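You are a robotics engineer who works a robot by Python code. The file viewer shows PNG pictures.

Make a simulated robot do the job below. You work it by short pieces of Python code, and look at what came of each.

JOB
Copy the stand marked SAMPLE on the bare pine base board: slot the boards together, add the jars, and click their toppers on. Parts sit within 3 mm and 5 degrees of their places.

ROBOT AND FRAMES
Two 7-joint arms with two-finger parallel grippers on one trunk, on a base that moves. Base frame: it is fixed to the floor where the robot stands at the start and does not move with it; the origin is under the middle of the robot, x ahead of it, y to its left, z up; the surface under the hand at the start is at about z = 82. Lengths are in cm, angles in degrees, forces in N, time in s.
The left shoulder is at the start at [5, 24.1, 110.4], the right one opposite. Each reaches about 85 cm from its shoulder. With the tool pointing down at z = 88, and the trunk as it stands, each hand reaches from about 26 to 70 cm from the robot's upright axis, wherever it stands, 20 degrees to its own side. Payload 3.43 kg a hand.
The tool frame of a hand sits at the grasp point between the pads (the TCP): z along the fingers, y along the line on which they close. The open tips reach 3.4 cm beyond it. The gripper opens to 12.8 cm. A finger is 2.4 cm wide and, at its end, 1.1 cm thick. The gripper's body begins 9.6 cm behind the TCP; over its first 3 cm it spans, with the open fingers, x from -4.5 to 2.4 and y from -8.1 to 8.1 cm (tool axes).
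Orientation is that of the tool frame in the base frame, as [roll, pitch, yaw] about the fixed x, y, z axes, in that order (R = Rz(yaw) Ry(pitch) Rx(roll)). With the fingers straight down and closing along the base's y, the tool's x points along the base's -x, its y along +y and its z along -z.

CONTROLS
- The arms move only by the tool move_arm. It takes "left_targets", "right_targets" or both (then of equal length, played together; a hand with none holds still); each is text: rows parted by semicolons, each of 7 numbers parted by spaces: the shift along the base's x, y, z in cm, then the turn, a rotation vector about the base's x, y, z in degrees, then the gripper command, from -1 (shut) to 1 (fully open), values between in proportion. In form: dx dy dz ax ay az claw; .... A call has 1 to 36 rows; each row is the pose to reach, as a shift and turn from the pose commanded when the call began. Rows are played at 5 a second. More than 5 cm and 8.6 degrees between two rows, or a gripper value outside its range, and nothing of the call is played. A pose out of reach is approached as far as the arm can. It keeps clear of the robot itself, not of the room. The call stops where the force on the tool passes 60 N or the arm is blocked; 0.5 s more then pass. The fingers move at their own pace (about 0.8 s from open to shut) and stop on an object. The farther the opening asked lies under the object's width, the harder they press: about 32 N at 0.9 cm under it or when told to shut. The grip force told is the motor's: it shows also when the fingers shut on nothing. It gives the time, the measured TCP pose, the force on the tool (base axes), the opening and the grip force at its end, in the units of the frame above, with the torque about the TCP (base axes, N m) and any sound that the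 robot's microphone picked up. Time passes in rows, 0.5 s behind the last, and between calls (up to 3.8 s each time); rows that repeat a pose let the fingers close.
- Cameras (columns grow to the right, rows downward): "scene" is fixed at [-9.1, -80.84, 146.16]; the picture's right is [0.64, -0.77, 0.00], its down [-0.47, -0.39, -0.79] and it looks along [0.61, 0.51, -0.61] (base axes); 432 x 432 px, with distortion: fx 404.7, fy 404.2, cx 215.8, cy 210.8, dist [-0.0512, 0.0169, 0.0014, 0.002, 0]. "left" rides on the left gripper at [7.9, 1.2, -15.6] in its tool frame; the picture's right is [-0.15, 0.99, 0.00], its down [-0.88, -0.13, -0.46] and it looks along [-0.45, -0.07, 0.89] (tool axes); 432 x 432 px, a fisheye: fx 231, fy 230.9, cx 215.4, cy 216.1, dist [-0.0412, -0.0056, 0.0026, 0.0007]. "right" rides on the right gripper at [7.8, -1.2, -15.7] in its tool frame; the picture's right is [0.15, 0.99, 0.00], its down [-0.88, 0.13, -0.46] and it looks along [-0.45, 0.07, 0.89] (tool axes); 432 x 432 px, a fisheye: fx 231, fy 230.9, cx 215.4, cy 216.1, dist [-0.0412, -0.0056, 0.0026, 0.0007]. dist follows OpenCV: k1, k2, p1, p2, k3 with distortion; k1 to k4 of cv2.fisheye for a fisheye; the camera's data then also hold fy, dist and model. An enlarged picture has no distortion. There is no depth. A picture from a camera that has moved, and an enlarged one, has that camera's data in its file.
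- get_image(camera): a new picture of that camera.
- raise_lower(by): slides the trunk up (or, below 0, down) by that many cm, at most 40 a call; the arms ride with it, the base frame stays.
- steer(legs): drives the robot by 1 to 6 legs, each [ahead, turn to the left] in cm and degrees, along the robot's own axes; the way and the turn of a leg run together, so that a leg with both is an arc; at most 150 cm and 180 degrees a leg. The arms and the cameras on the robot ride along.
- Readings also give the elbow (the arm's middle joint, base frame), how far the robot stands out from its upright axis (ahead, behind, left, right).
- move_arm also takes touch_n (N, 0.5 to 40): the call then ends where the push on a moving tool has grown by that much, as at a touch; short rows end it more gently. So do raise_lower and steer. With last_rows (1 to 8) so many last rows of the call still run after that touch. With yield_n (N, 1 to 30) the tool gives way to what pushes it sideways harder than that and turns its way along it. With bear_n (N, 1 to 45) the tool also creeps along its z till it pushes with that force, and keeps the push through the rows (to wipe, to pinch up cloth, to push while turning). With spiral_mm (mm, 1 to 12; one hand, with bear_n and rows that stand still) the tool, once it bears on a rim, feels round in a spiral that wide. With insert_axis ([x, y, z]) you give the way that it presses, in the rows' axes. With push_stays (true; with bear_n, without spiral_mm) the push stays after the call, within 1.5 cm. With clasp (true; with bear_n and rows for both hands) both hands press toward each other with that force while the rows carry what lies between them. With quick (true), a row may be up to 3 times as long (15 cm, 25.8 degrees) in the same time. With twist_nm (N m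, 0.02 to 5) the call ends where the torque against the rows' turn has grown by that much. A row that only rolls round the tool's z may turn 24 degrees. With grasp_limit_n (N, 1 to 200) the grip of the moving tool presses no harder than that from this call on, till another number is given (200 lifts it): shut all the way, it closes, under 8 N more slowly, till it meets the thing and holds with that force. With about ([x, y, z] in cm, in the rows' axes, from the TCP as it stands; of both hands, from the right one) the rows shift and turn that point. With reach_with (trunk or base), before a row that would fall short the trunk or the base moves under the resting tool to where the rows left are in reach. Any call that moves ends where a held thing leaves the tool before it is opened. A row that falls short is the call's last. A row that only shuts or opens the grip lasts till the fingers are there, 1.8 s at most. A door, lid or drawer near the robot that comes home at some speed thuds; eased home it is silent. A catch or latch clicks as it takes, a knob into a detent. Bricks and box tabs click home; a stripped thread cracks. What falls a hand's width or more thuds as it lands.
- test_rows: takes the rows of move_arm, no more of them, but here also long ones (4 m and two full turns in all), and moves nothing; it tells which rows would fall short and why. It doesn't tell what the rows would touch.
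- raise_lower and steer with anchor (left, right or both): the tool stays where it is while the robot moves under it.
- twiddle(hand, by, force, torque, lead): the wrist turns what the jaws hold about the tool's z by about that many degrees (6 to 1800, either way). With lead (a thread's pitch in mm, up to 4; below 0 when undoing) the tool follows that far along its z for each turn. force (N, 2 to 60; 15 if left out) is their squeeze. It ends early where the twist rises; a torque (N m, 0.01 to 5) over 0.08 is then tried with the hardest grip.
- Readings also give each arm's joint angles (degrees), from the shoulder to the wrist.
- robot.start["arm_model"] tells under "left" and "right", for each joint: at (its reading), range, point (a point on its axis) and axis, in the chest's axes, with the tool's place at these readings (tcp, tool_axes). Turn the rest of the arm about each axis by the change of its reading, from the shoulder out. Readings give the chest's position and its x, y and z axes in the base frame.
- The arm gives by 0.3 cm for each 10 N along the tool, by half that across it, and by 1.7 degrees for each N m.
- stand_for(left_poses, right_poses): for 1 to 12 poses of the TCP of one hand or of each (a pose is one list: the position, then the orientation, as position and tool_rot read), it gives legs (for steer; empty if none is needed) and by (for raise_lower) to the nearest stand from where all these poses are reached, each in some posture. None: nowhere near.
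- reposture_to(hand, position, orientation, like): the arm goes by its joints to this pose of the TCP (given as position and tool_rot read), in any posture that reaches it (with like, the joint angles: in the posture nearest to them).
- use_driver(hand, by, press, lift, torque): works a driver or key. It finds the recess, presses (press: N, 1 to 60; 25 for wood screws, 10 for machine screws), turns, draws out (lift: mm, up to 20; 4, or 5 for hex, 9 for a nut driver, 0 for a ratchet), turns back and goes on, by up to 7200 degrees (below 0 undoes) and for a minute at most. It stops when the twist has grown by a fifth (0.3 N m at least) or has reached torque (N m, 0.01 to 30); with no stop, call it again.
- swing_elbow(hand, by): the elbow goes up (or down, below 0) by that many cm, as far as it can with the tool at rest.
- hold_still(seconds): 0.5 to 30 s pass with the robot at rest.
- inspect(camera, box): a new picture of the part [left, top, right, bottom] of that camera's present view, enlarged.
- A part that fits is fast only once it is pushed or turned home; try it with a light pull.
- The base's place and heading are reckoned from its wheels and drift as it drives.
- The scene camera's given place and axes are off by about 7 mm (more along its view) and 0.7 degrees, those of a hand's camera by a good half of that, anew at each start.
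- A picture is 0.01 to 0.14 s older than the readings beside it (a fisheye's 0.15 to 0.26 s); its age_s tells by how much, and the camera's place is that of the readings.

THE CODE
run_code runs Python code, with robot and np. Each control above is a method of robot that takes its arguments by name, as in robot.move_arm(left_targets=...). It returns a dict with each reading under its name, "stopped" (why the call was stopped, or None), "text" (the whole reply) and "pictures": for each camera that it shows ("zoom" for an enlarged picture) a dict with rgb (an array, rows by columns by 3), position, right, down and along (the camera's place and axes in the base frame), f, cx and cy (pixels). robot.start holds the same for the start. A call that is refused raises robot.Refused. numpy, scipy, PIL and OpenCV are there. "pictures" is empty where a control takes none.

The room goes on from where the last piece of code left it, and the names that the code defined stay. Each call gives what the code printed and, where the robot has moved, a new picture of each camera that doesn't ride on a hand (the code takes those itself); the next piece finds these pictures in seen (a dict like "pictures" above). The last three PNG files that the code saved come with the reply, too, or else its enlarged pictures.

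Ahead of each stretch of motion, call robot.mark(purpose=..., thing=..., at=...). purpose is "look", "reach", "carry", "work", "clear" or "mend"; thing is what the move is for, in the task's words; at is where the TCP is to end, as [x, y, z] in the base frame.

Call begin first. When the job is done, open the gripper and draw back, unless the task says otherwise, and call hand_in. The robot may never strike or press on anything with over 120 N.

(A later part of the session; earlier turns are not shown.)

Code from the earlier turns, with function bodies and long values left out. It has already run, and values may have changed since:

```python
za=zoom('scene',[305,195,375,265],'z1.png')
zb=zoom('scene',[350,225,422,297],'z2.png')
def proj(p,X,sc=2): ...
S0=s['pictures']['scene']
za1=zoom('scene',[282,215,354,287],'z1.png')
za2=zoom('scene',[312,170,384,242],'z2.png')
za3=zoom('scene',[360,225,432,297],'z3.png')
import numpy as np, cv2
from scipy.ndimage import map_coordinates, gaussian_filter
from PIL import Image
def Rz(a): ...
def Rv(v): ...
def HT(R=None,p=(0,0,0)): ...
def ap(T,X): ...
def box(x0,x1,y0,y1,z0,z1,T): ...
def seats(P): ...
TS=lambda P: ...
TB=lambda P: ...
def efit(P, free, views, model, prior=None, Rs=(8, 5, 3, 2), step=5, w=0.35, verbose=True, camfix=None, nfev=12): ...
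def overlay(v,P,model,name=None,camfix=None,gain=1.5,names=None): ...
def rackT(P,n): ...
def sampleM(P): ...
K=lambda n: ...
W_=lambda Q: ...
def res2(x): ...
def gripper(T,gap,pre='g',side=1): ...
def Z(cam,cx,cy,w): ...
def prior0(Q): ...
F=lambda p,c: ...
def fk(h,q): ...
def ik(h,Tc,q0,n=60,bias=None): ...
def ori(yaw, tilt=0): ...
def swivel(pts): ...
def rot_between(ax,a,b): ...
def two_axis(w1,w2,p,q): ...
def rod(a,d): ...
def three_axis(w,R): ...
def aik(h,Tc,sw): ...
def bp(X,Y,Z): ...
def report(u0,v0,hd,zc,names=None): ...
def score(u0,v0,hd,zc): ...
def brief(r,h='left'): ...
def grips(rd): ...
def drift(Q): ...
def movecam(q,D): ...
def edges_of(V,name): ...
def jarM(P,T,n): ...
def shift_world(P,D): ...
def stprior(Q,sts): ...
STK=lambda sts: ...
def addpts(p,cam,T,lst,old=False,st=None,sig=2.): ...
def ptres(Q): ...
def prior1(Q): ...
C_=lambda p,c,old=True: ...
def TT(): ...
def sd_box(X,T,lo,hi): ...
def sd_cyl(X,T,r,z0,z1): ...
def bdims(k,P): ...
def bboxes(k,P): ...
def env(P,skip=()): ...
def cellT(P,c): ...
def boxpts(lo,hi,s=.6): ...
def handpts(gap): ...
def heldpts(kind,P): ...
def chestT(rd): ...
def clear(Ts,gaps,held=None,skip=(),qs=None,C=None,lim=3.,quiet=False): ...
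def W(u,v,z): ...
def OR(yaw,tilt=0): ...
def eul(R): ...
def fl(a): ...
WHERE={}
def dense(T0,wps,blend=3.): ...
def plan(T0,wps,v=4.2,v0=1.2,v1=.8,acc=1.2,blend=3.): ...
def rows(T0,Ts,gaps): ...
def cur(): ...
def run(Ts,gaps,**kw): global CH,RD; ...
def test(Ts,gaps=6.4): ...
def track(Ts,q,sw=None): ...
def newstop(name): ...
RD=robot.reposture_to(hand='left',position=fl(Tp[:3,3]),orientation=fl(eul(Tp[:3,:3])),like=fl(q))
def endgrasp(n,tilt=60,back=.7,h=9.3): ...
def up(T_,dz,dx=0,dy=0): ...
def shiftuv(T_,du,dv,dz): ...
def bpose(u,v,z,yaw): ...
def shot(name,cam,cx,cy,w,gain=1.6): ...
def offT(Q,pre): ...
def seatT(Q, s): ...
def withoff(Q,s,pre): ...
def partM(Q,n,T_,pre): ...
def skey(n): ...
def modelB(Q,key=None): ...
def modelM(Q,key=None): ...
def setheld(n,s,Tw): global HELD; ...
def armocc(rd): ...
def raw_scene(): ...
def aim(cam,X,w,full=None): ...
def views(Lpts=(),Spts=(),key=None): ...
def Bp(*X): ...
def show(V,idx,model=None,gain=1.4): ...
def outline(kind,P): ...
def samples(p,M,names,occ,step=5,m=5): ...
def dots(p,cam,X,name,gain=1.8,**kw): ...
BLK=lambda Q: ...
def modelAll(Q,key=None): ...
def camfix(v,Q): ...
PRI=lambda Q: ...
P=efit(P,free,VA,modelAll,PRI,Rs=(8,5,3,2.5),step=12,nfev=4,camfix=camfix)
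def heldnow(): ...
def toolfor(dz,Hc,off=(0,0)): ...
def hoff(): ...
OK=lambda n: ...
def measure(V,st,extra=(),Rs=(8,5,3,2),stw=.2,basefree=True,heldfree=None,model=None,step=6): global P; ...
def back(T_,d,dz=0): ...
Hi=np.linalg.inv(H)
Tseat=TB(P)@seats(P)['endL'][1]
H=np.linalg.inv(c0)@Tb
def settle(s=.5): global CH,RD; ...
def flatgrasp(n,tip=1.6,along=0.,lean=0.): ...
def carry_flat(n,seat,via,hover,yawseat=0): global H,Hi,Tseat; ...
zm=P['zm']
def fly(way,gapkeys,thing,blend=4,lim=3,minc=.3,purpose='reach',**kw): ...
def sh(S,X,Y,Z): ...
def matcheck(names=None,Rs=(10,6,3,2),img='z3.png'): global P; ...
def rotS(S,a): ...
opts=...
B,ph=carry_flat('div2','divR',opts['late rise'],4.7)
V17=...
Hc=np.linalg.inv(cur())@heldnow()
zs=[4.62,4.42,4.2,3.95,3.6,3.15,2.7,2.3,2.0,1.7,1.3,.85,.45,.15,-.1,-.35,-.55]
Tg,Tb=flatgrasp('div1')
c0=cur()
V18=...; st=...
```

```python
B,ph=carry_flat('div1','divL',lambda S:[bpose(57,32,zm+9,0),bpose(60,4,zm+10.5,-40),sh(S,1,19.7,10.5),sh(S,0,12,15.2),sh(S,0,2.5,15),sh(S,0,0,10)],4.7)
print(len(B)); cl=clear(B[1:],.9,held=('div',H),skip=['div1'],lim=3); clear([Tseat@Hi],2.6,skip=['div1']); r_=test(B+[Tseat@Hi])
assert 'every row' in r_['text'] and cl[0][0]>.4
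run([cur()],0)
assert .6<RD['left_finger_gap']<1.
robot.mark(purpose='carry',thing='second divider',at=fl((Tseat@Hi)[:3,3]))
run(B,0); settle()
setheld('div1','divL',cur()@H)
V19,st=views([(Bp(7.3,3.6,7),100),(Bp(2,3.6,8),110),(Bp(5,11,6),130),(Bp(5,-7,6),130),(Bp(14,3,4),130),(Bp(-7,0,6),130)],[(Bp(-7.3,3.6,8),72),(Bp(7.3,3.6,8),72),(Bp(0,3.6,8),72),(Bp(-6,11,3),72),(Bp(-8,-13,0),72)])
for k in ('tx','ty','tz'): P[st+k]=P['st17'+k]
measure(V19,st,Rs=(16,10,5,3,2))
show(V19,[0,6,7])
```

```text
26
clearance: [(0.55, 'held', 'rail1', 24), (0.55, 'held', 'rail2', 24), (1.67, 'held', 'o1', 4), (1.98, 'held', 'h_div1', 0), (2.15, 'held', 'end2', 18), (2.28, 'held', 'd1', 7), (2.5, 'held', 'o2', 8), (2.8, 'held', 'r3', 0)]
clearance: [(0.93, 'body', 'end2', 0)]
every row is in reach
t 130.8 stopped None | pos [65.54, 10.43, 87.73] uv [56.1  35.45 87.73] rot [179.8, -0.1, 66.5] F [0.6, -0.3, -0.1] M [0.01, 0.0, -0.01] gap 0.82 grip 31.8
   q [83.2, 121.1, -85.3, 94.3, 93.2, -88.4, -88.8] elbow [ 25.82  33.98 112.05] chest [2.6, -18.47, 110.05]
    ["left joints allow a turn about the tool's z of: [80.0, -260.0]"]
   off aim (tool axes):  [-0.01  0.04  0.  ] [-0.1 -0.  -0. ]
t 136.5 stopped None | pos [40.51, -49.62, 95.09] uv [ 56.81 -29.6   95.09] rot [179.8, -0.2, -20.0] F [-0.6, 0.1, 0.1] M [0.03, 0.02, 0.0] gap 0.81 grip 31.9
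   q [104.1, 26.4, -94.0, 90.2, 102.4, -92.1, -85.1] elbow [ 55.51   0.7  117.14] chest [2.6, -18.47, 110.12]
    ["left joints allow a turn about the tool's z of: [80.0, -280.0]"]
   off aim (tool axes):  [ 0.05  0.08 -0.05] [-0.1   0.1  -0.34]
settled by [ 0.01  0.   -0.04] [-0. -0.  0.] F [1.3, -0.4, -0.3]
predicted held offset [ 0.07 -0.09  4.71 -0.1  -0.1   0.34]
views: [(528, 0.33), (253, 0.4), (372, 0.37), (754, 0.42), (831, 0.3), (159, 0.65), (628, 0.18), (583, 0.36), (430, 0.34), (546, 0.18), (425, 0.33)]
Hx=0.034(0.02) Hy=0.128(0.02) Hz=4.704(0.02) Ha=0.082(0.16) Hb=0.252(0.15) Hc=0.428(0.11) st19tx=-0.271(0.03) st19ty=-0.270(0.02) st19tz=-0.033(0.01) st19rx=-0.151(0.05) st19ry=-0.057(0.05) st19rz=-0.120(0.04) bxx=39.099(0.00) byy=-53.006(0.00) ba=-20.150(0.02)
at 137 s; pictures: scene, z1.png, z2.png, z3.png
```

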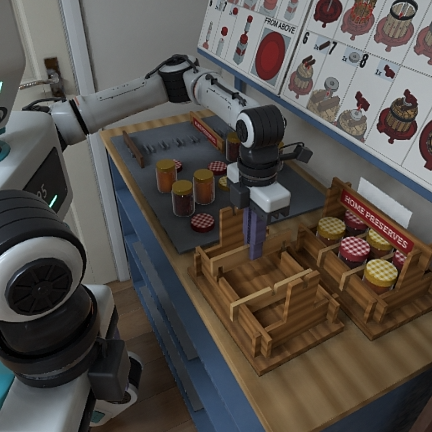

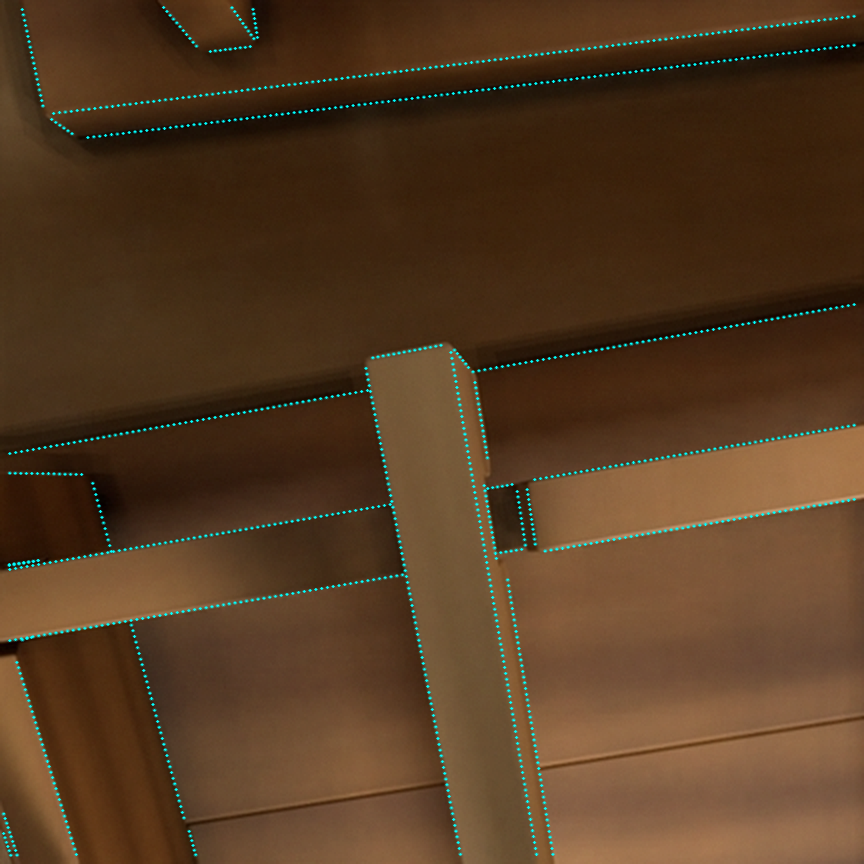

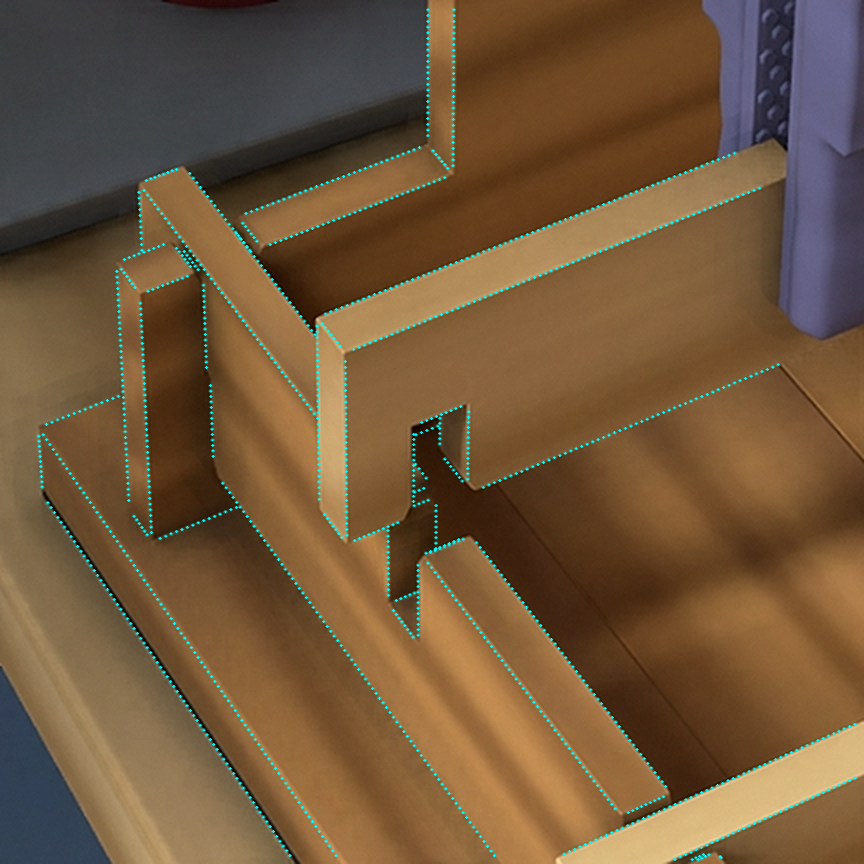

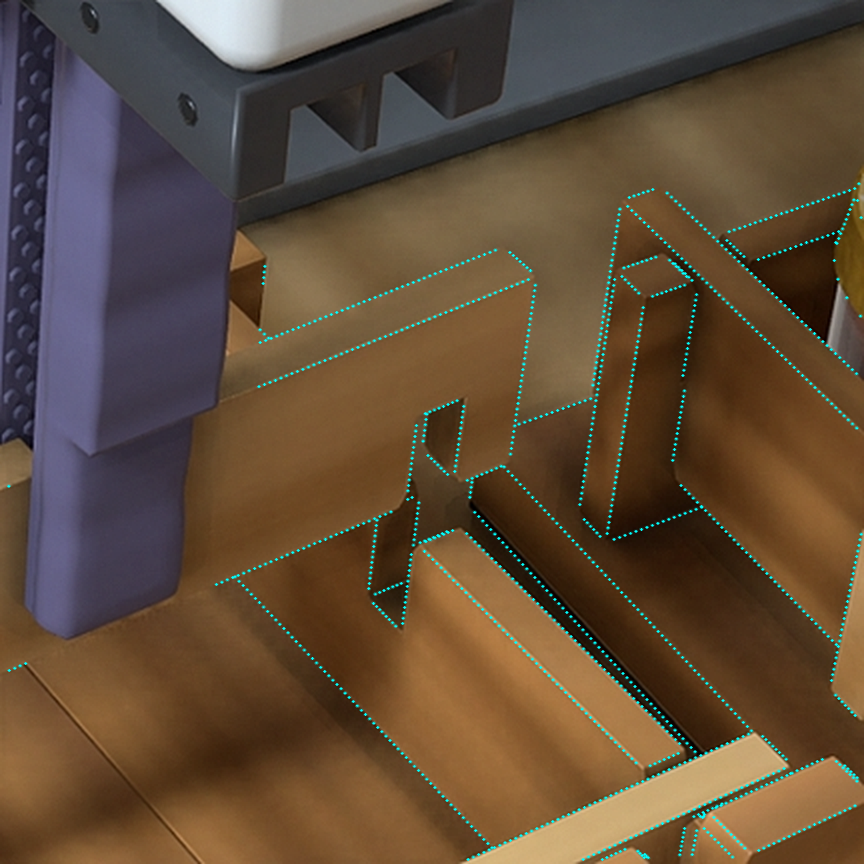

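```python
Hc=np.linalg.inv(cur())@heldnow()
zs=[4.58,4.4,4.2,3.95,3.6,3.15,2.7,2.3,2.0,1.7,1.3,.85,.45,.15,-.1,-.35,-.55]
run([toolfor(z,Hc,(-.02,-.045)) for z in zs],0,touch_n=9); hoff()
shot('z2.png','scene',255,260,130);
```

```text
t 141.1 stopped stopped in row 17 (left hand): the force on the tool changed by as much as was asked; the commanded pose now lies on the row's line, as far along as the tool got | pos [40.44, -49.73, 90.4] uv [ 56.79 -29.73  90.4 ] rot [179.8, -0.2, -20.5] F [-0.2, 0.4, 1.0] M [0.0, -0.02, 0.01] gap 0.81 grip 32.6
   q [99.7, 26.6, -96.6, 91.8, 98.4, -87.3, -84.6] elbow [ 55.96   0.34 114.6 ] chest [2.57, -18.32, 110.4]
    ["left joints allow a turn about the tool's z of: [80.0, -260.0]", "stopped in row 17 (left hand): the force on the tool changed by as much as was asked; the commanded pose now lies on the row's line, as far along as the tool got"]
   off aim (tool axes):  [ 0.04 -0.03 -0.6 ] [ 0.08 -0.25  0.07]
   held offset by arm [-0.   -0.    0.05] [ 0.08  0.25 -0.07] F in stand axes [-0.33  0.31  1.  ]
at 141 s; pictures: scene, z2.png
```

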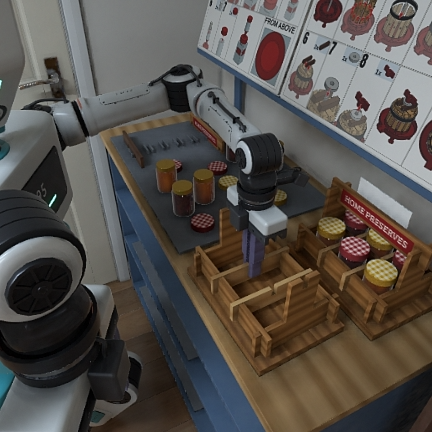

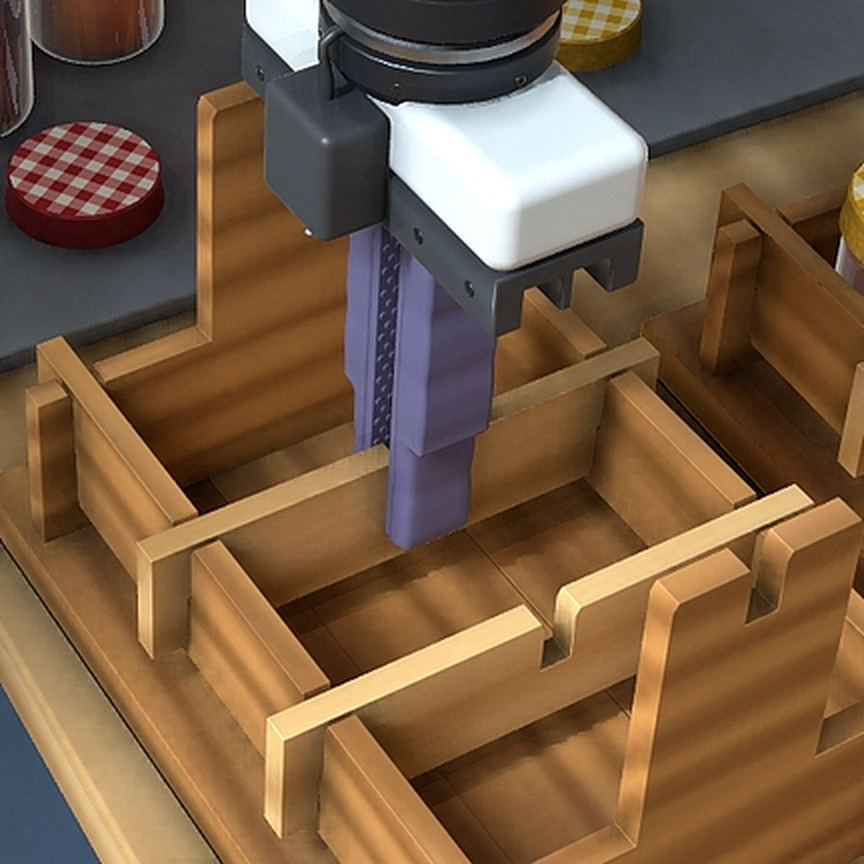

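```python
robot.mark(purpose='clear',thing='second divider',at=fl(up(cur(),5)[:3,3]))
run([cur()],2.6)
WHERE['div1']='divL'; HELD=None
Tg,Tb=flatgrasp('spine',tip=1.7); c0=cur()
fly([up(c0,5.5),rotS(sh(c0,7.5,5,7.5),12),HT(OR(-130),W(61,2,98)),HT(OR(-90),W(52.5,28,96)),up(Tg,4.5),Tg],[2.6,2.6,2.6,3,3,3,3],'centre board',blend=[2.5,4,8,4,2])
V20,st=views([],[(Bp(-6,-11,3),72),(Bp(0,-11,13),72),(Bp(-6,11,3),72),(Bp(0,11,13),72),(Bp(7,0,5),72),(Bp(-7,0,5),72),(Bp(0,0,5),72)])
measure(V20,st,extra=['o_div%d%s'%(i,k) for k in 'xyc' for i in (1,2)]+['o_end1a','o_end2a'],Rs=(12,8,5,3,2))
shot('z1.png','left',215,170,220,1.6); overlay(V20[6],P,modelB,'z2.png',camfix);
```

```text
t 141.9 stopped None | pos [40.44, -49.73, 90.39] uv [ 56.79 -29.73  90.39] rot [179.8, -0.2, -20.5] F [0.8, -0.1, -0.2] M [-0.01, -0.01, 0.0] gap 2.62 grip 0.0
   q [99.7, 26.6, -96.6, 91.8, 98.4, -87.3, -84.6] elbow [ 55.96   0.34 114.6 ] chest [2.58, -18.33, 110.41]
    ["left joints allow a turn about the tool's z of: [80.0, -260.0]"]
   off aim (tool axes):  [-0.   -0.    0.01] [ 0. -0. -0.]
22 rows
clearance: [(0.64, 'fingers', 'h_spine', 21), (0.72, 'fingers', 'div1', 0), (1.06, 'fingers', 'spine', 20), (1.12, 'fingers', 'end2', 3), (1.51, 'fingers', 'h_div1', 21), (1.68, 'fingers', 'mat', 21), (2.52, 'body', 'end2', 0), (2.69, 'fingers', 'table', 21), (2.79, 'fingers', 'o1', 13)]
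every row is in reach
t 146.7 stopped None | pos [60.8, 12.58, 88.01] uv [50.9  35.56 88.01] rot [-179.9, -0.2, 66.6] F [-0.3, -0.4, -0.9] M [0.01, 0.01, 0.04] gap 3.03 grip 0.0
   q [84.5, 130.1, -86.2, 102.8, 93.0, -89.0, -89.3] elbow [ 20.72  33.95 112.26] chest [2.53, -18.33, 110.24]
    ["left joints allow a turn about the tool's z of: [80.0, -260.0]"]
   off aim (tool axes):  [ 0.19 -0.16  0.04] [0.1  0.2  0.17]
views: [(598, 0.31), (848, 0.24), (542, 0.16), (315, 0.21), (951, 0.2), (759, 0.18), (773, 0.18)]
bxx=39.098(0.00) byy=-53.002(0.01) ba=-20.151(0.02) o_div1x=-0.030(0.01) o_div2x=-0.034(0.01) o_div1y=-0.056(0.01) o_div2y=-0.075(0.01) o_div1c=-0.211(0.07) o_div2c=-0.193(0.06) o_end1a=0.233(0.04) o_end2a=0.158(0.07)
at 147 s; pictures: scene, z1.png, z2.png
```

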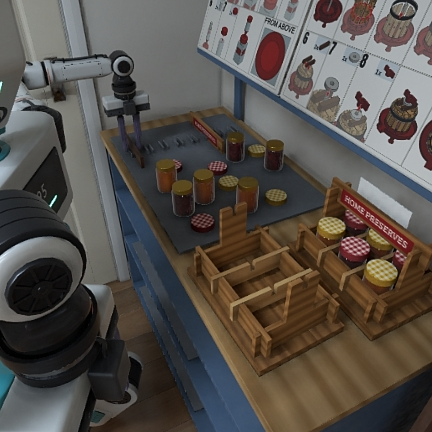

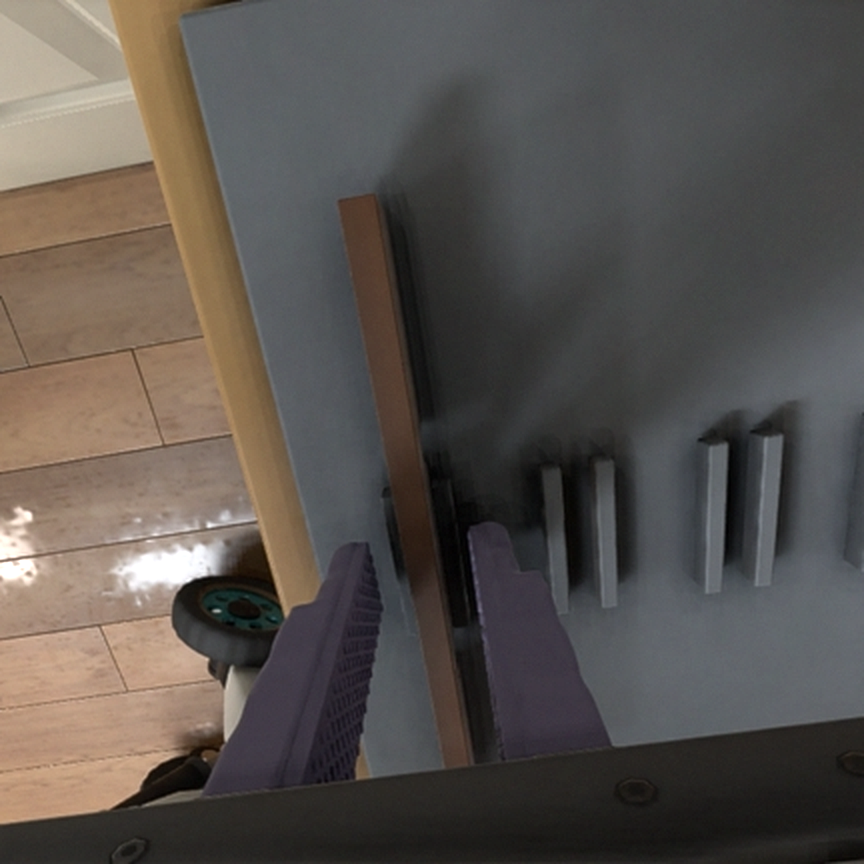

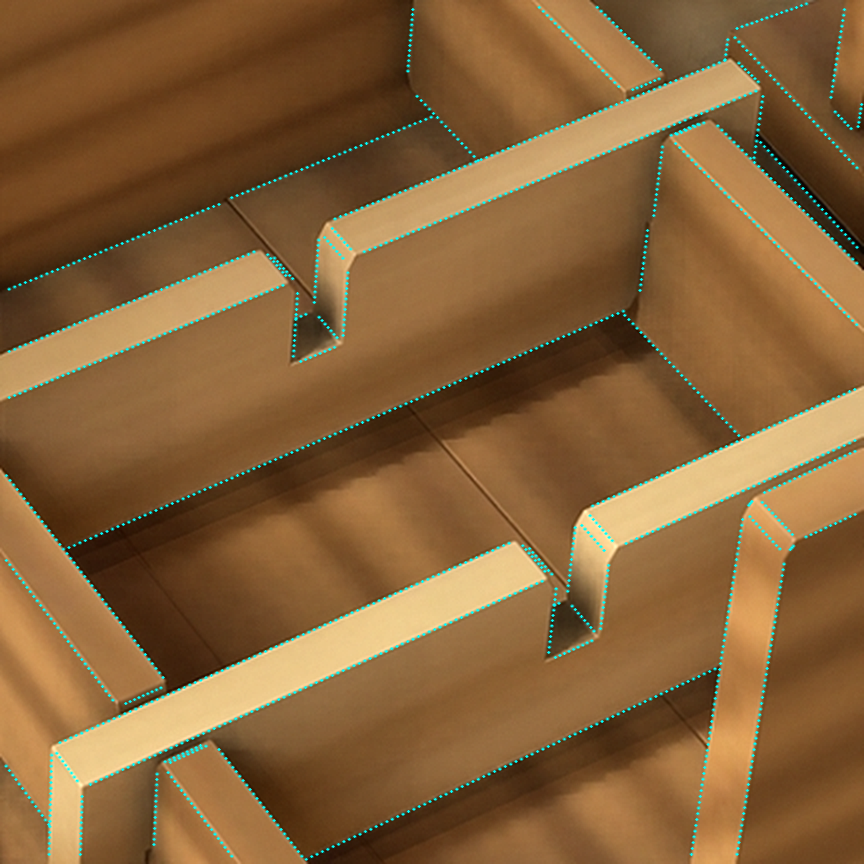

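```python
c0=cur(); Tb=rackT(P,'spine'); H=np.linalg.inv(c0)@Tb; Hi=np.linalg.inv(H); Tseat=TB(P)@seats(P)['spine'][1]
way=[up(Tb,2.2),bpose(53,33,zm+9.5,0),bpose(62,4,zm+11,2),sh(Tseat,7.5,16,7),sh(Tseat,7,0,5.6)]
B1,_=plan(c0,[w@Hi for w in way],blend=[1,4,6,4],v0=.7,v1=1.,acc=1.)
B2,_=plan(B1[-1],[sh(Tseat,0,0,4.4)@Hi],v=1.6,v0=1.,v1=.5,acc=.4)
B=B1+B2
print(len(B)); cl=clear(B[1:],.9,held=('spine',H),skip=['spine'],lim=3); clear([Tseat@Hi],2.6,skip=['spine']); r_=test(B+[Tseat@Hi])
assert 'every row' in r_['text'] and cl[0][0]>.4
run([cur()],0)
assert .6<RD['left_finger_gap']<1.
robot.mark(purpose='carry',thing='centre board',at=fl((Tseat@Hi)[:3,3]))
run(B,0); settle()
setheld('spine','spine',cur()@H)
V21,st=views([(Bp(0,9,8),110),(Bp(0,3.6,7),110),(Bp(7,5,6),120),(Bp(-7,5,6),120),(Bp(0,-6,6),140)],[(Bp(0,9,8),72),(Bp(0,-8,8),72),(Bp(0,0,7),72),(Bp(-6,11,3),72),(Bp(-8,-13,0),72)])
for k in ('tx','ty','tz'): P[st+k]=P['st15'+k]
measure(V21,st,Rs=(16,10,5,3,2))
show(V21,[0,5,6])
```

```text
28
clearance: [(0.5, 'held', 'end1', 23), (0.5, 'held', 'end2', 26), (0.64, 'held', 'div1', 26), (0.64, 'held', 'div2', 26), (1.75, 'held', 'rail2', 21), (1.92, 'held', 'h_spine', 0), (2.19, 'held', 'o1', 5), (2.36, 'fingers', 'end2', 16), (2.46, 'held', 'o2', 13), (2.9, 'fingers', 'div1', 26)]
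clearance: [(1.78, 'fingers', 'div1', 0), (2.18, 'fingers', 'div2', 0)]
every row is in reach
t 147.7 stopped None | pos [60.8, 12.57, 88.02] uv [50.9  35.55 88.02] rot [-180.0, -0.2, 66.6] F [0.1, -0.2, -0.1] M [-0.01, -0.03, -0.01] gap 0.78 grip 32.0
   q [84.6, 130.1, -86.2, 102.8, 93.0, -89.0, -89.2] elbow [ 20.72  33.95 112.26] chest [2.53, -18.34, 110.24]
    ["left joints allow a turn about the tool's z of: [80.0, -260.0]"]
   off aim (tool axes):  [-0.01  0.   -0.01] [-0.1 -0.   0. ]
t 153.6 stopped None | pos [39.06, -52.85, 95.45] uv [ 56.75 -33.14  95.45] rot [179.9, -0.3, 69.9] F [-1.1, 0.8, 0.3] M [0.01, 0.01, 0.01] gap 0.78 grip 31.8
   q [94.7, 18.7, -80.9, 81.6, 93.0, -101.4, 4.7] elbow [ 55.52  -3.8  113.12] chest [2.67, -18.32, 110.52]
    ["left joints allow a turn about the tool's z of: [170.0, -170.0]"]
   off aim (tool axes):  [-0.06  0.08 -0.02] [-0.2   0.1  -0.22]
settled by [ 0.03 -0.01 -0.01] [0.1 0.  0. ] F [-0.7, 0.1, -0.8]
predicted held offset [ 0.12 -0.05  4.41  0.1  -0.1   0.22]
views: [(679, 0.4), (431, 0.43), (866, 0.31), (457, 0.37), (280, 0.38), (364, 0.14), (737, 0.23), (711, 0.19), (575, 0.16), (418, 0.26)]
Hx=-0.004(0.01) Hy=-0.088(0.02) Hz=4.437(0.02) Ha=-0.075(0.18) Hb=-0.148(0.14) Hc=0.029(0.10) st21tx=-0.011(0.02) st21ty=-0.104(0.02) st21tz=-0.104(0.01) st21rx=-0.111(0.04) st21ry=-0.018(0.03) st21rz=-0.298(0.03) bxx=39.097(0.00) byy=-53.001(0.00) ba=-20.136(0.02)
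at 154 s; pictures: scene, z1.png, z2.png, z3.png
```

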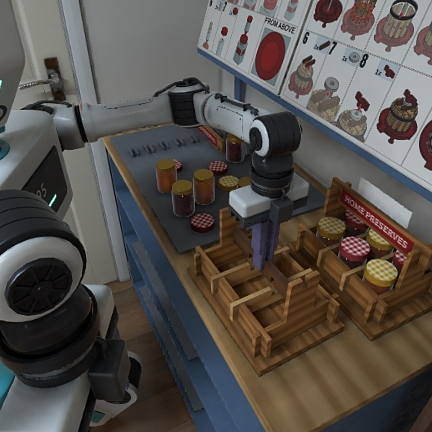

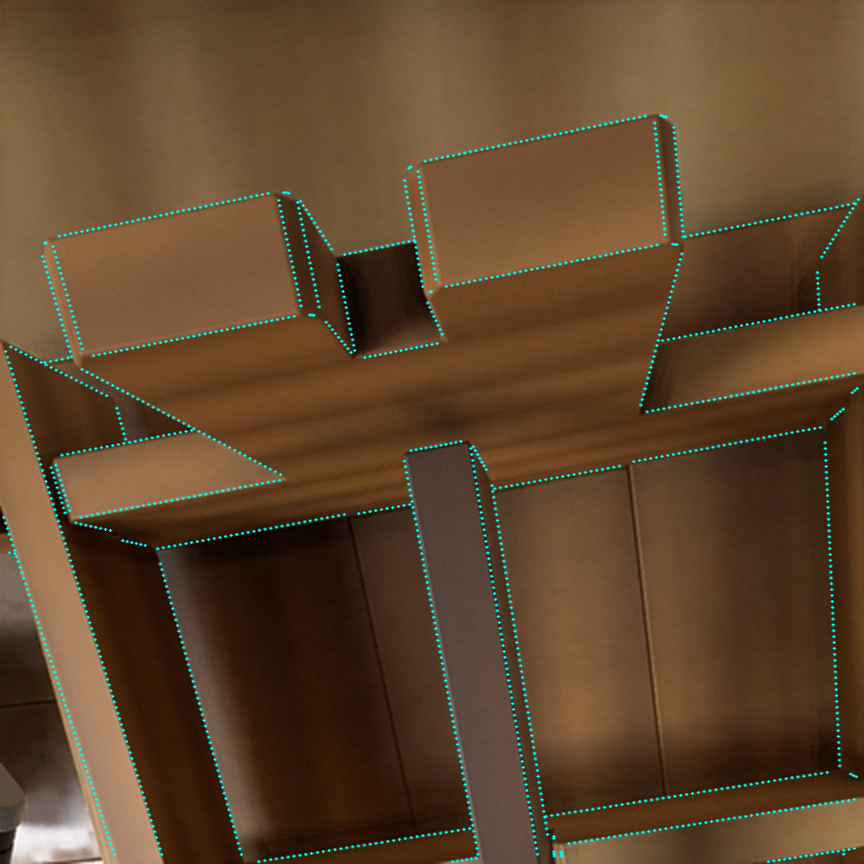

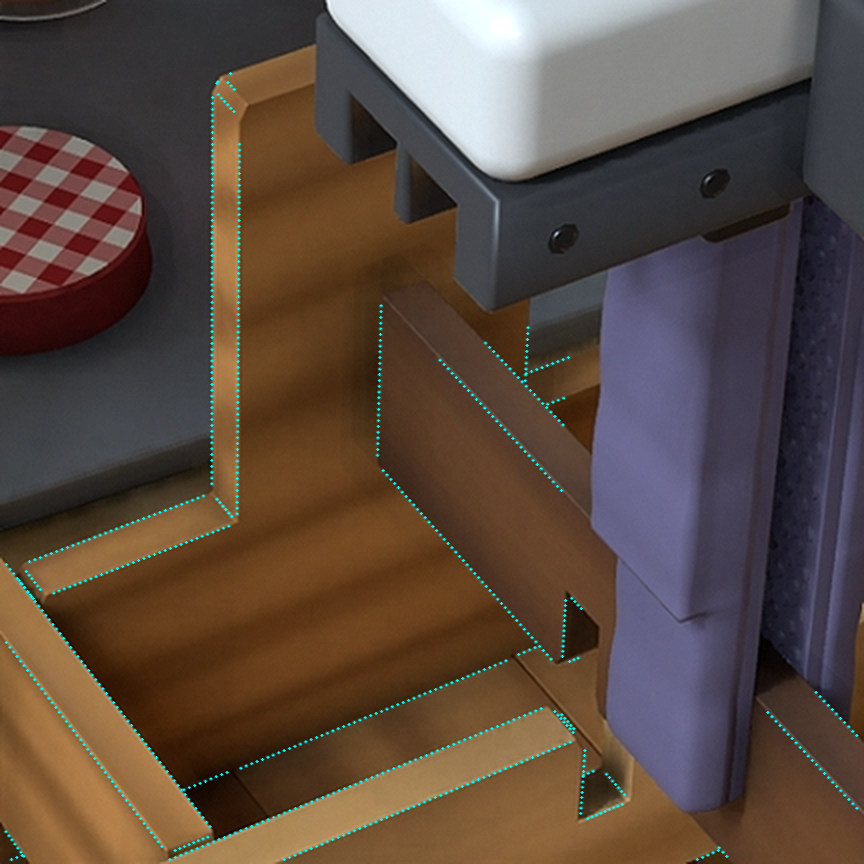

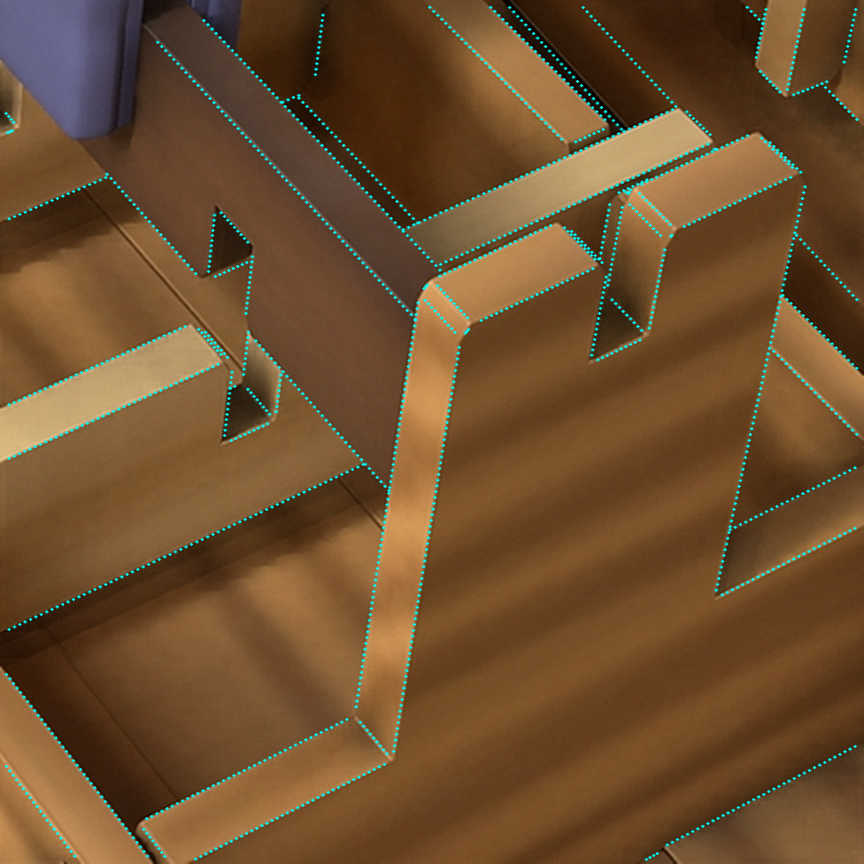

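```python
Hc=np.linalg.inv(cur())@heldnow()
zs=[4.25,4.0,3.75,3.45,3.05,2.6,2.2,1.85,1.55,1.2,.8,.45,.15,-.1,-.35,-.55]
run([toolfor(z,Hc,(-.03,-.05)) for z in zs],0,touch_n=9); hoff()
shot('z2.png','scene',265,270,120);
```

```text
t 158.1 stopped stopped in row 16 (left hand): the force on the tool changed by as much as was asked; the commanded pose now lies on the row's line, as far along as the tool got | pos [39.06, -52.98, 91.0] uv [ 56.8  -33.26  91.  ] rot [-180.0, -0.3, 69.9] F [-0.8, 0.5, 0.3] M [0.04, -0.03, 0.03] gap 0.78 grip 32.3
   q [90.2, 19.4, -82.6, 83.3, 89.5, -97.7, 5.0] elbow [ 55.7   -3.51 110.9 ] chest [2.67, -18.32, 110.51]
    ["left joints allow a turn about the tool's z of: [170.0, -160.0]", "stopped in row 16 (left hand): the force on the tool changed by as much as was asked; the commanded pose now lies on the row's line, as far along as the tool got"]
   off aim (tool axes):  [-0.15  0.02 -0.55] [-0.15 -0.07 -0.03]
   held offset by arm [ 0.01 -0.21 -0.  ] [-0.07 -0.15  0.03] F in stand axes [-0.92  0.19  0.3 ]
at 158 s; pictures: scene, z2.png
```

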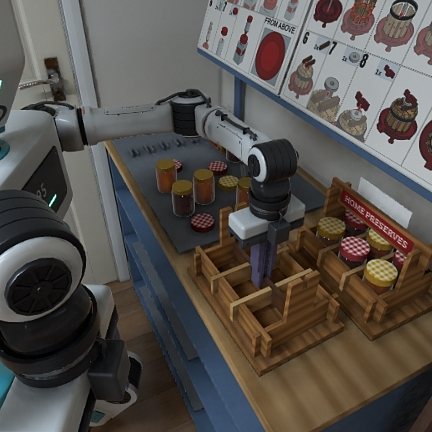

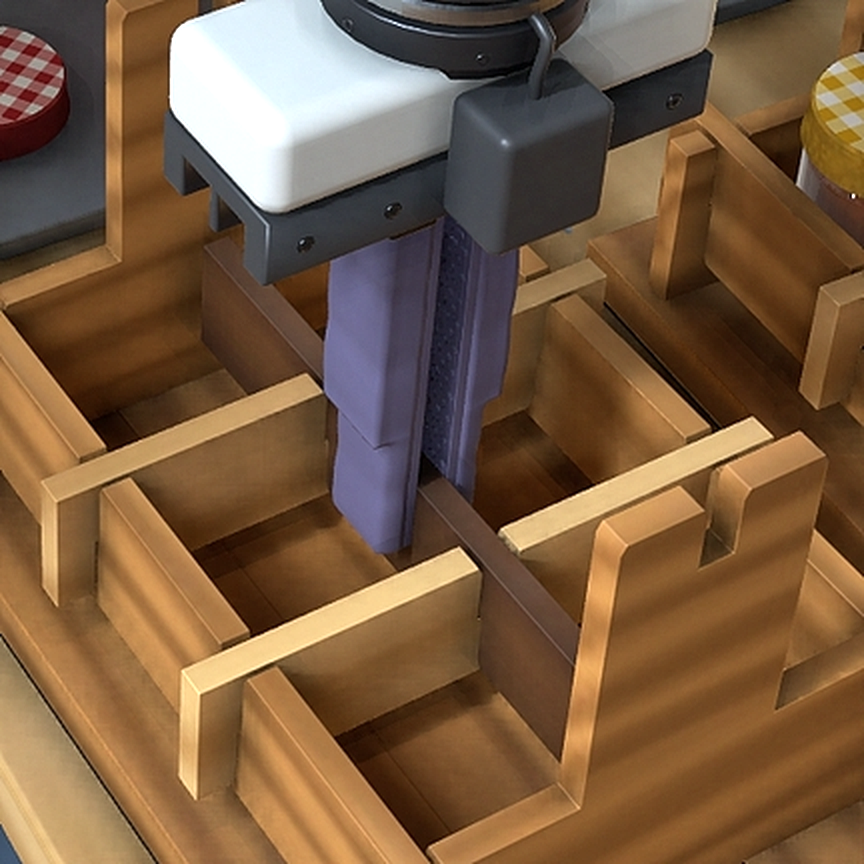

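```python
ph_=aim('scene',[P['div2x'],P['div2y'],P['zm']+.6],40,S0)
Th=lambda n:HT(Rz(P[n+'a']),(P[n+'x'],P[n+'y'],P['zm']))
P.update(gH=.55,tH=.5,hH=1.15,lH=2.5)
def mH(Q,k=None):
    M={}
    for n in ('div1','div2','rail1'):
        for s in (1,-1):
            a,b=sorted((s*Q['gH'],s*(Q['gH']+Q['tH']))); M['hb%s%d'%(n,s)]=box(-Q['lH'],Q['lH'],a,b,0,Q['hH'],Th(n)@HT(None,(Q['hx_'],Q['hy_'],0)))
    return M
P.update(hx_=0.,hy_=0.)
vh=dict(p=ph_,cam='S',occ={})
P=efit(P,['gH','tH','hH','lH','hx_','hy_'],[vh],mH,None,Rs=(10,6,4),step=5,nfev=4,camfix=camfix)
overlay(vh,P,mH,'z1.png',camfix,gain=2)
def rectify(p,T_,r=3.1,n=220,cam='S',**kw):
    g=np.linspace(-r,r,n); X=np.stack(np.meshgrid(-g,-g,indexing='ij'),-1).reshape(-1,2)   # up = +X, left = +Y
    q=proj(camfix(dict(p=p,cam=cam,**kw),P),ap(T_,np.c_[X,np.zeros(len(X))]),1)
    return np.stack([map_coordinates(p['rgb'][...,c].astype(float),[q[:,1],q[:,0]],order=1) for c in range(3)],-1).reshape(n,n,3)
def ging(im,r=3.1):
    n=len(im); g=np.linspace(-r,r,n); A,B_=np.meshgrid(-g,-g,indexing='ij'); m=np.hypot(A,B_)<2.45
    y=im[...,2]-gaussian_filter(im[...,2],25); y=y*m; best=[]
    ks=np.linspace(2*np.pi/1.5,2*np.pi/.8,30); a_=A[m][::3]; b_=B_[m][::3]; y_=y[m][::3]
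    for a in np.arange(0,90,.5):
        s=0
        for d in (a,a+90):
            x=a_*np.cos(np.radians(d))+b_*np.sin(np.radians(d)); s=s+abs(np.exp(1j*ks[:,None]*x[None])@y_)
        best.append(s.max())
    a=np.argmax(best)*.5; return (a+45)%90-45
ims=[]
for i,j,p in [(-1,1,za1),(-1,0,za),(-1,-1,zb),(1,1,za2),(1,0,zb),(1,-1,za3)]:
    im=rectify(p,TS(P)@HT(None,(i*P['jX'],j*P['jY'],P['zTo']+P['hTo']))); ims.append(im); print((i,j),ging(im),end='; ')
Image.fromarray(np.clip(np.concatenate([np.concatenate(ims[3:],1),np.concatenate(ims[:3],1)],0)*1.4,0,255).astype(np.uint8)).save('z2.png')
```

```text
views: [(422, 0.41)]
gH=0.542(0.01) tH=0.562(0.01) hH=1.082(0.02) lH=2.466(0.04) hx_=0.025(0.05) hy_=-0.006(0.01)
(-1, 1) 0.0; (-1, 0) 0.0; (-1, -1) 0.0; (1, 1) -4.0; (1, 0) -1.0; (1, -1) 5.0;
at 158 s; pictures: z1.png, z2.png
```

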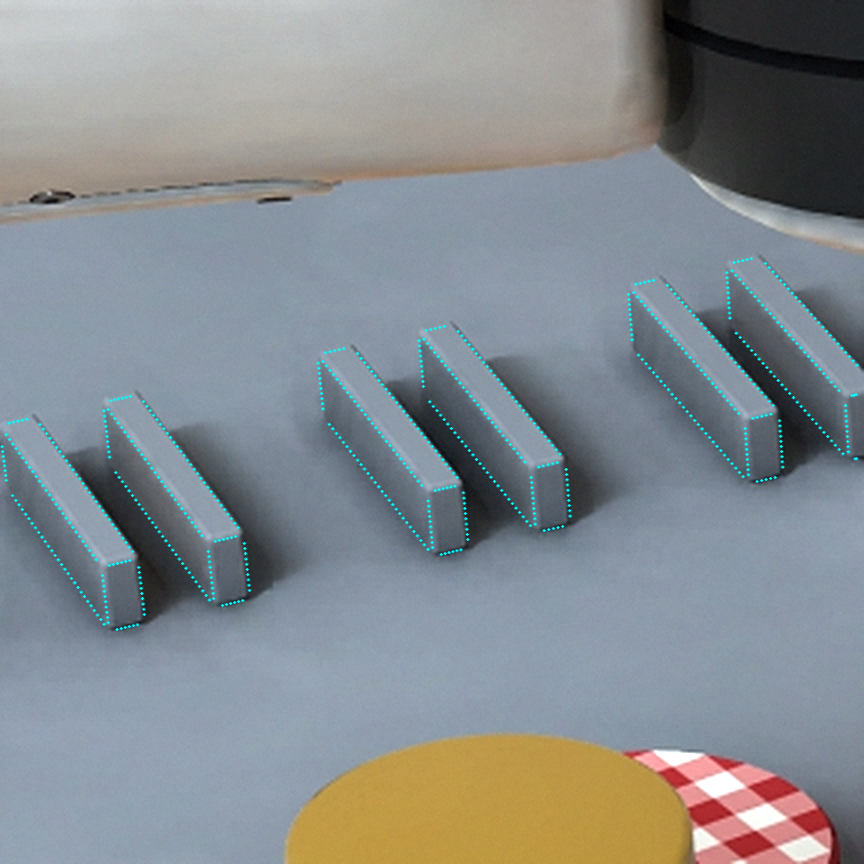

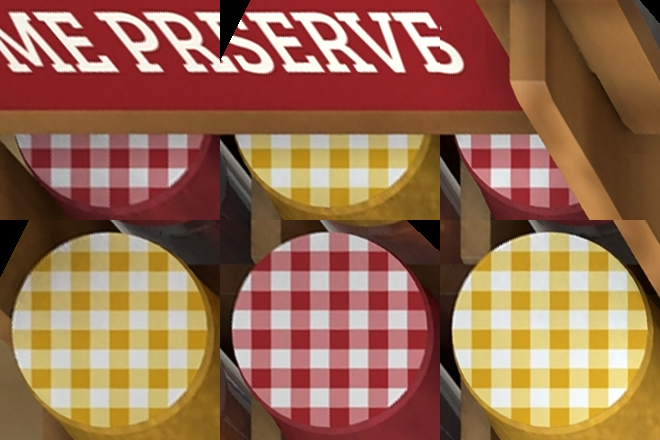

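```python
Tg,Tb=flatgrasp('sign',tip=1.75,lean=6); Tg=shiftuv(Tg,.05,0,0)
Ta=Tb@HT(None,(0,0,P['hG']+1.0))@HT(Rv([-14,0,0]))@HT(ori(180,0),(0,0,3.4))
WHERE['spine']='spine'; c0=cur()
way=[up(c0,5),sh(c0,7.5,7,7),HT(OR(-90),W(65,4,98)),shiftuv(Ta,-4.5,-3,2),Ta,Tg]
A,ph=plan(c0,way,blend=[2.5,4,8,3,1.2],v0=1.,v1=.5,acc=.9); gaps=np.interp(ph,np.arange(7),[2.6,2.6,2.6,3.4,3.6,3.6,3.2])
print(len(A)); cl=clear(A,gaps,lim=3.5); r_=test(A)
assert 'every row' in r_['text'] and cl[0][0]>.3 and min([c[0] for c in cl if c[2] in('ledge','sheets')]+[9])>1.2
robot.mark(purpose='clear',thing='centre board',at=fl(up(cur(),5)[:3,3]))
run([cur()],2.6); HELD=None
robot.mark(purpose='reach',thing='sign board',at=fl(Tg[:3,3]))
run(A,gaps)
shot('z1.png','left',215,170,220,1.6); shot('z2.png','scene',205,90,130);
```

```text
24
clearance: [(0.74, 'fingers', 'h_sign', 23), (0.75, 'fingers', 'sign', 23), (0.81, 'fingers', 'spine', 0), (1.24, 'fingers', 'h_rail2', 23), (1.36, 'body', 'ledge', 21), (1.44, 'fingers', 'mat', 23), (1.5, 'wrist', 'ledge', 23), (1.65, 'wrist', 'sheets', 23), (1.7, 'fingers', 'h_end1', 23), (1.97, 'fingers', 'div1', 0)]
every row is in reach
t 158.6 stopped None | pos [39.06, -52.98, 91.0] uv [ 56.8  -33.26  91.  ] rot [-179.9, -0.5, 69.8] F [-0.1, -0.7, 0.0] M [0.02, 0.02, -0.02] gap 2.58 grip 0.1
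   q [90.2, 19.4, -82.6, 83.3, 89.5, -97.7, 5.1] elbow [ 55.7   -3.51 110.9 ] chest [2.68, -18.32, 110.51]
    ["left joints allow a turn about the tool's z of: [170.0, -160.0]"]
   off aim (tool axes):  [-0.  0.  0.] [0.1 0.2 0.1]
t 164.0 stopped None | pos [83.88, 2.58, 87.97] uv [76.05 35.48 87.97] rot [174.2, 0.3, 66.9] F [-1.3, 0.2, -0.3] M [0.02, -0.01, -0.01] gap 3.18 grip 0.0
   q [88.2, 83.4, -84.5, 43.4, 88.7, -86.8, -101.8] elbow [ 44.75  27.11 110.45] chest [2.67, -18.38, 110.34]
    ["left joints allow a turn about the tool's z of: [70.0, -270.0]"]
   off aim (tool axes):  [ 0.11 -0.06  0.1 ] [ 0.2  -0.28 -0.18]
at 164 s; pictures: scene, z1.png, z2.png
```

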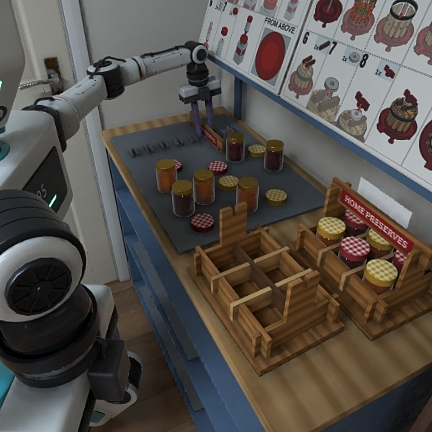

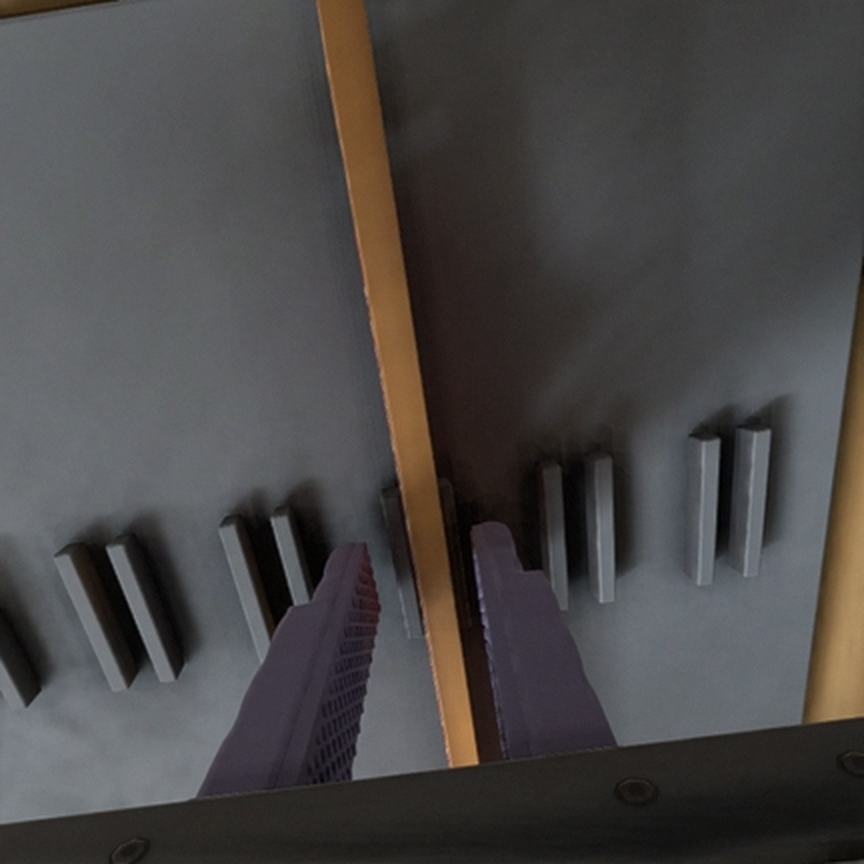

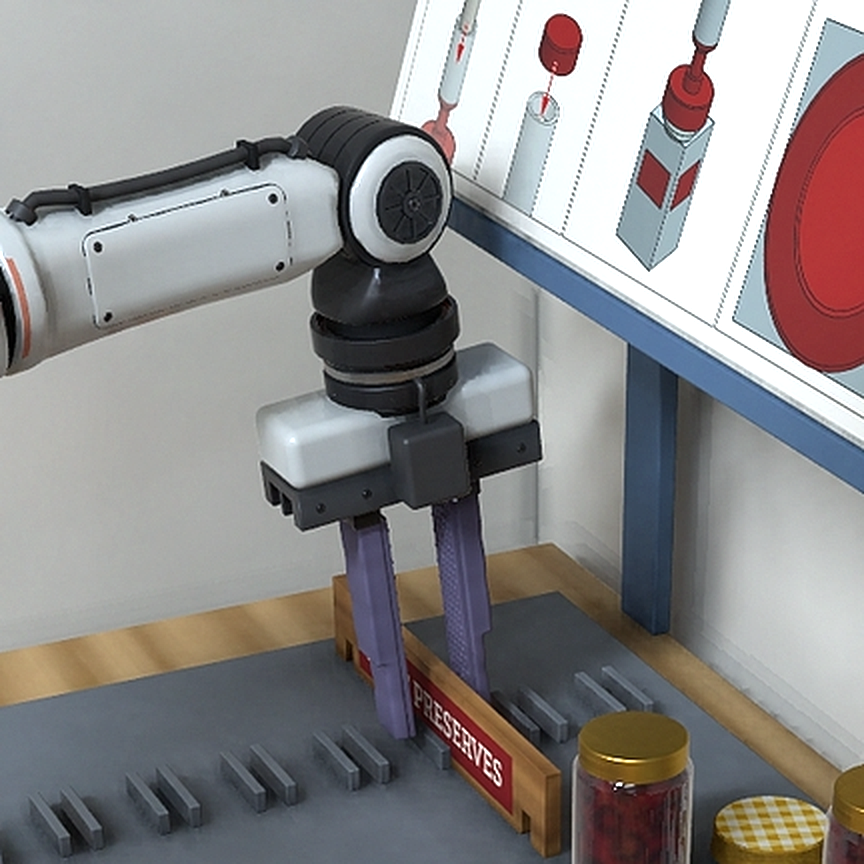

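```python
V22,st=views([],[(Bp(-6,-11,3),72),(Bp(0,-11,13),72),(Bp(-6,11,3),72),(Bp(0,11,13),72),(Bp(0,4,5),72),(Bp(0,-4,5),72)])
measure(V22,st,extra=['o_spinex','o_spiney']+['o_end%d%s'%(i,k) for k in 'ax' for i in (1,2)],Rs=(12,8,5,3,2))
c0=cur(); Tb=rackT(P,'sign'); Tbl=Tb@HT(Rv([-6,0,0])); H=np.linalg.inv(c0)@Tbl; H[1,3]=0; Hi=np.linalg.inv(H); Tb2=c0@H; Tseat=TB(P)@seats(P)['sign'][1]
way=[Tb2@HT(None,(0,0,2.0)),shiftuv(Tb2,-4,0,3.4),bpose(68,33,zm+8.5,0),bpose(65,10,zm+11,2),sh(Tseat,7.5,21,-1.2),sh(Tseat,6.5,8,4.5),sh(Tseat,1,0,5.8),up(Tseat,4.0)]
B,ph=plan(c0,[w@Hi for w in way],blend=[.8,2,4,6,5,4,1.5],v0=.6,v1=.4,acc=.9)
print(len(B)); cl=clear(B[1:],.9,held=('sign',H),skip=['sign'],lim=3); clear([Tseat@Hi],2.6,skip=['sign']); r_=test(B+[Tseat@Hi])
run([cur()],0)
```

```text
views: [(617, 0.3), (891, 0.27), (583, 0.23), (335, 0.26), (828, 0.29), (807, 0.24)]
bxx=39.093(0.00) byy=-53.010(0.00) ba=-20.141(0.02) o_spinex=-0.069(0.01) o_spiney=-0.121(0.03) o_end1a=0.196(0.04) o_end2a=0.094(0.07) o_end1x=-0.002(0.01) o_end2x=0.012(0.01)
24
clearance: [(0.56, 'held', 'end1', 22), (0.56, 'held', 'end2', 22), (1.16, 'held', 'h_sign', 0), (1.71, 'body', 'ledge', 0), (2.18, 'held', 'h_rail2', 1), (2.19, 'held', 'd2', 0), (2.27, 'held', 'mat', 0), (2.49, 'fingers', 'end2', 16), (2.76, 'fingers', 'h_sign', 0), (2.84, 'fingers', 'h_rail2', 0)]
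clearance: []
every row is in reach
t 164.8 stopped None | pos [83.92, 2.55, 87.98] uv [76.1  35.47 87.98] rot [174.1, 0.4, 66.9] F [1.4, 0.1, -0.4] M [-0.01, -0.04, -0.01] gap 0.8 grip 32.2
   q [88.2, 83.3, -84.5, 43.4, 88.7, -86.7, -101.8] elbow [ 44.75  27.11 110.45] chest [2.67, -18.38, 110.34]
    ["left joints allow a turn about the tool's z of: [70.0, -270.0]"]
   off aim (tool axes):  [-0.01  0.05 -0.  ] [-0.1  -0.1  -0.01]
at 165 s; pictures: scene, 427_zoom.png, 428_zoom.png, 429_zoom.png
```

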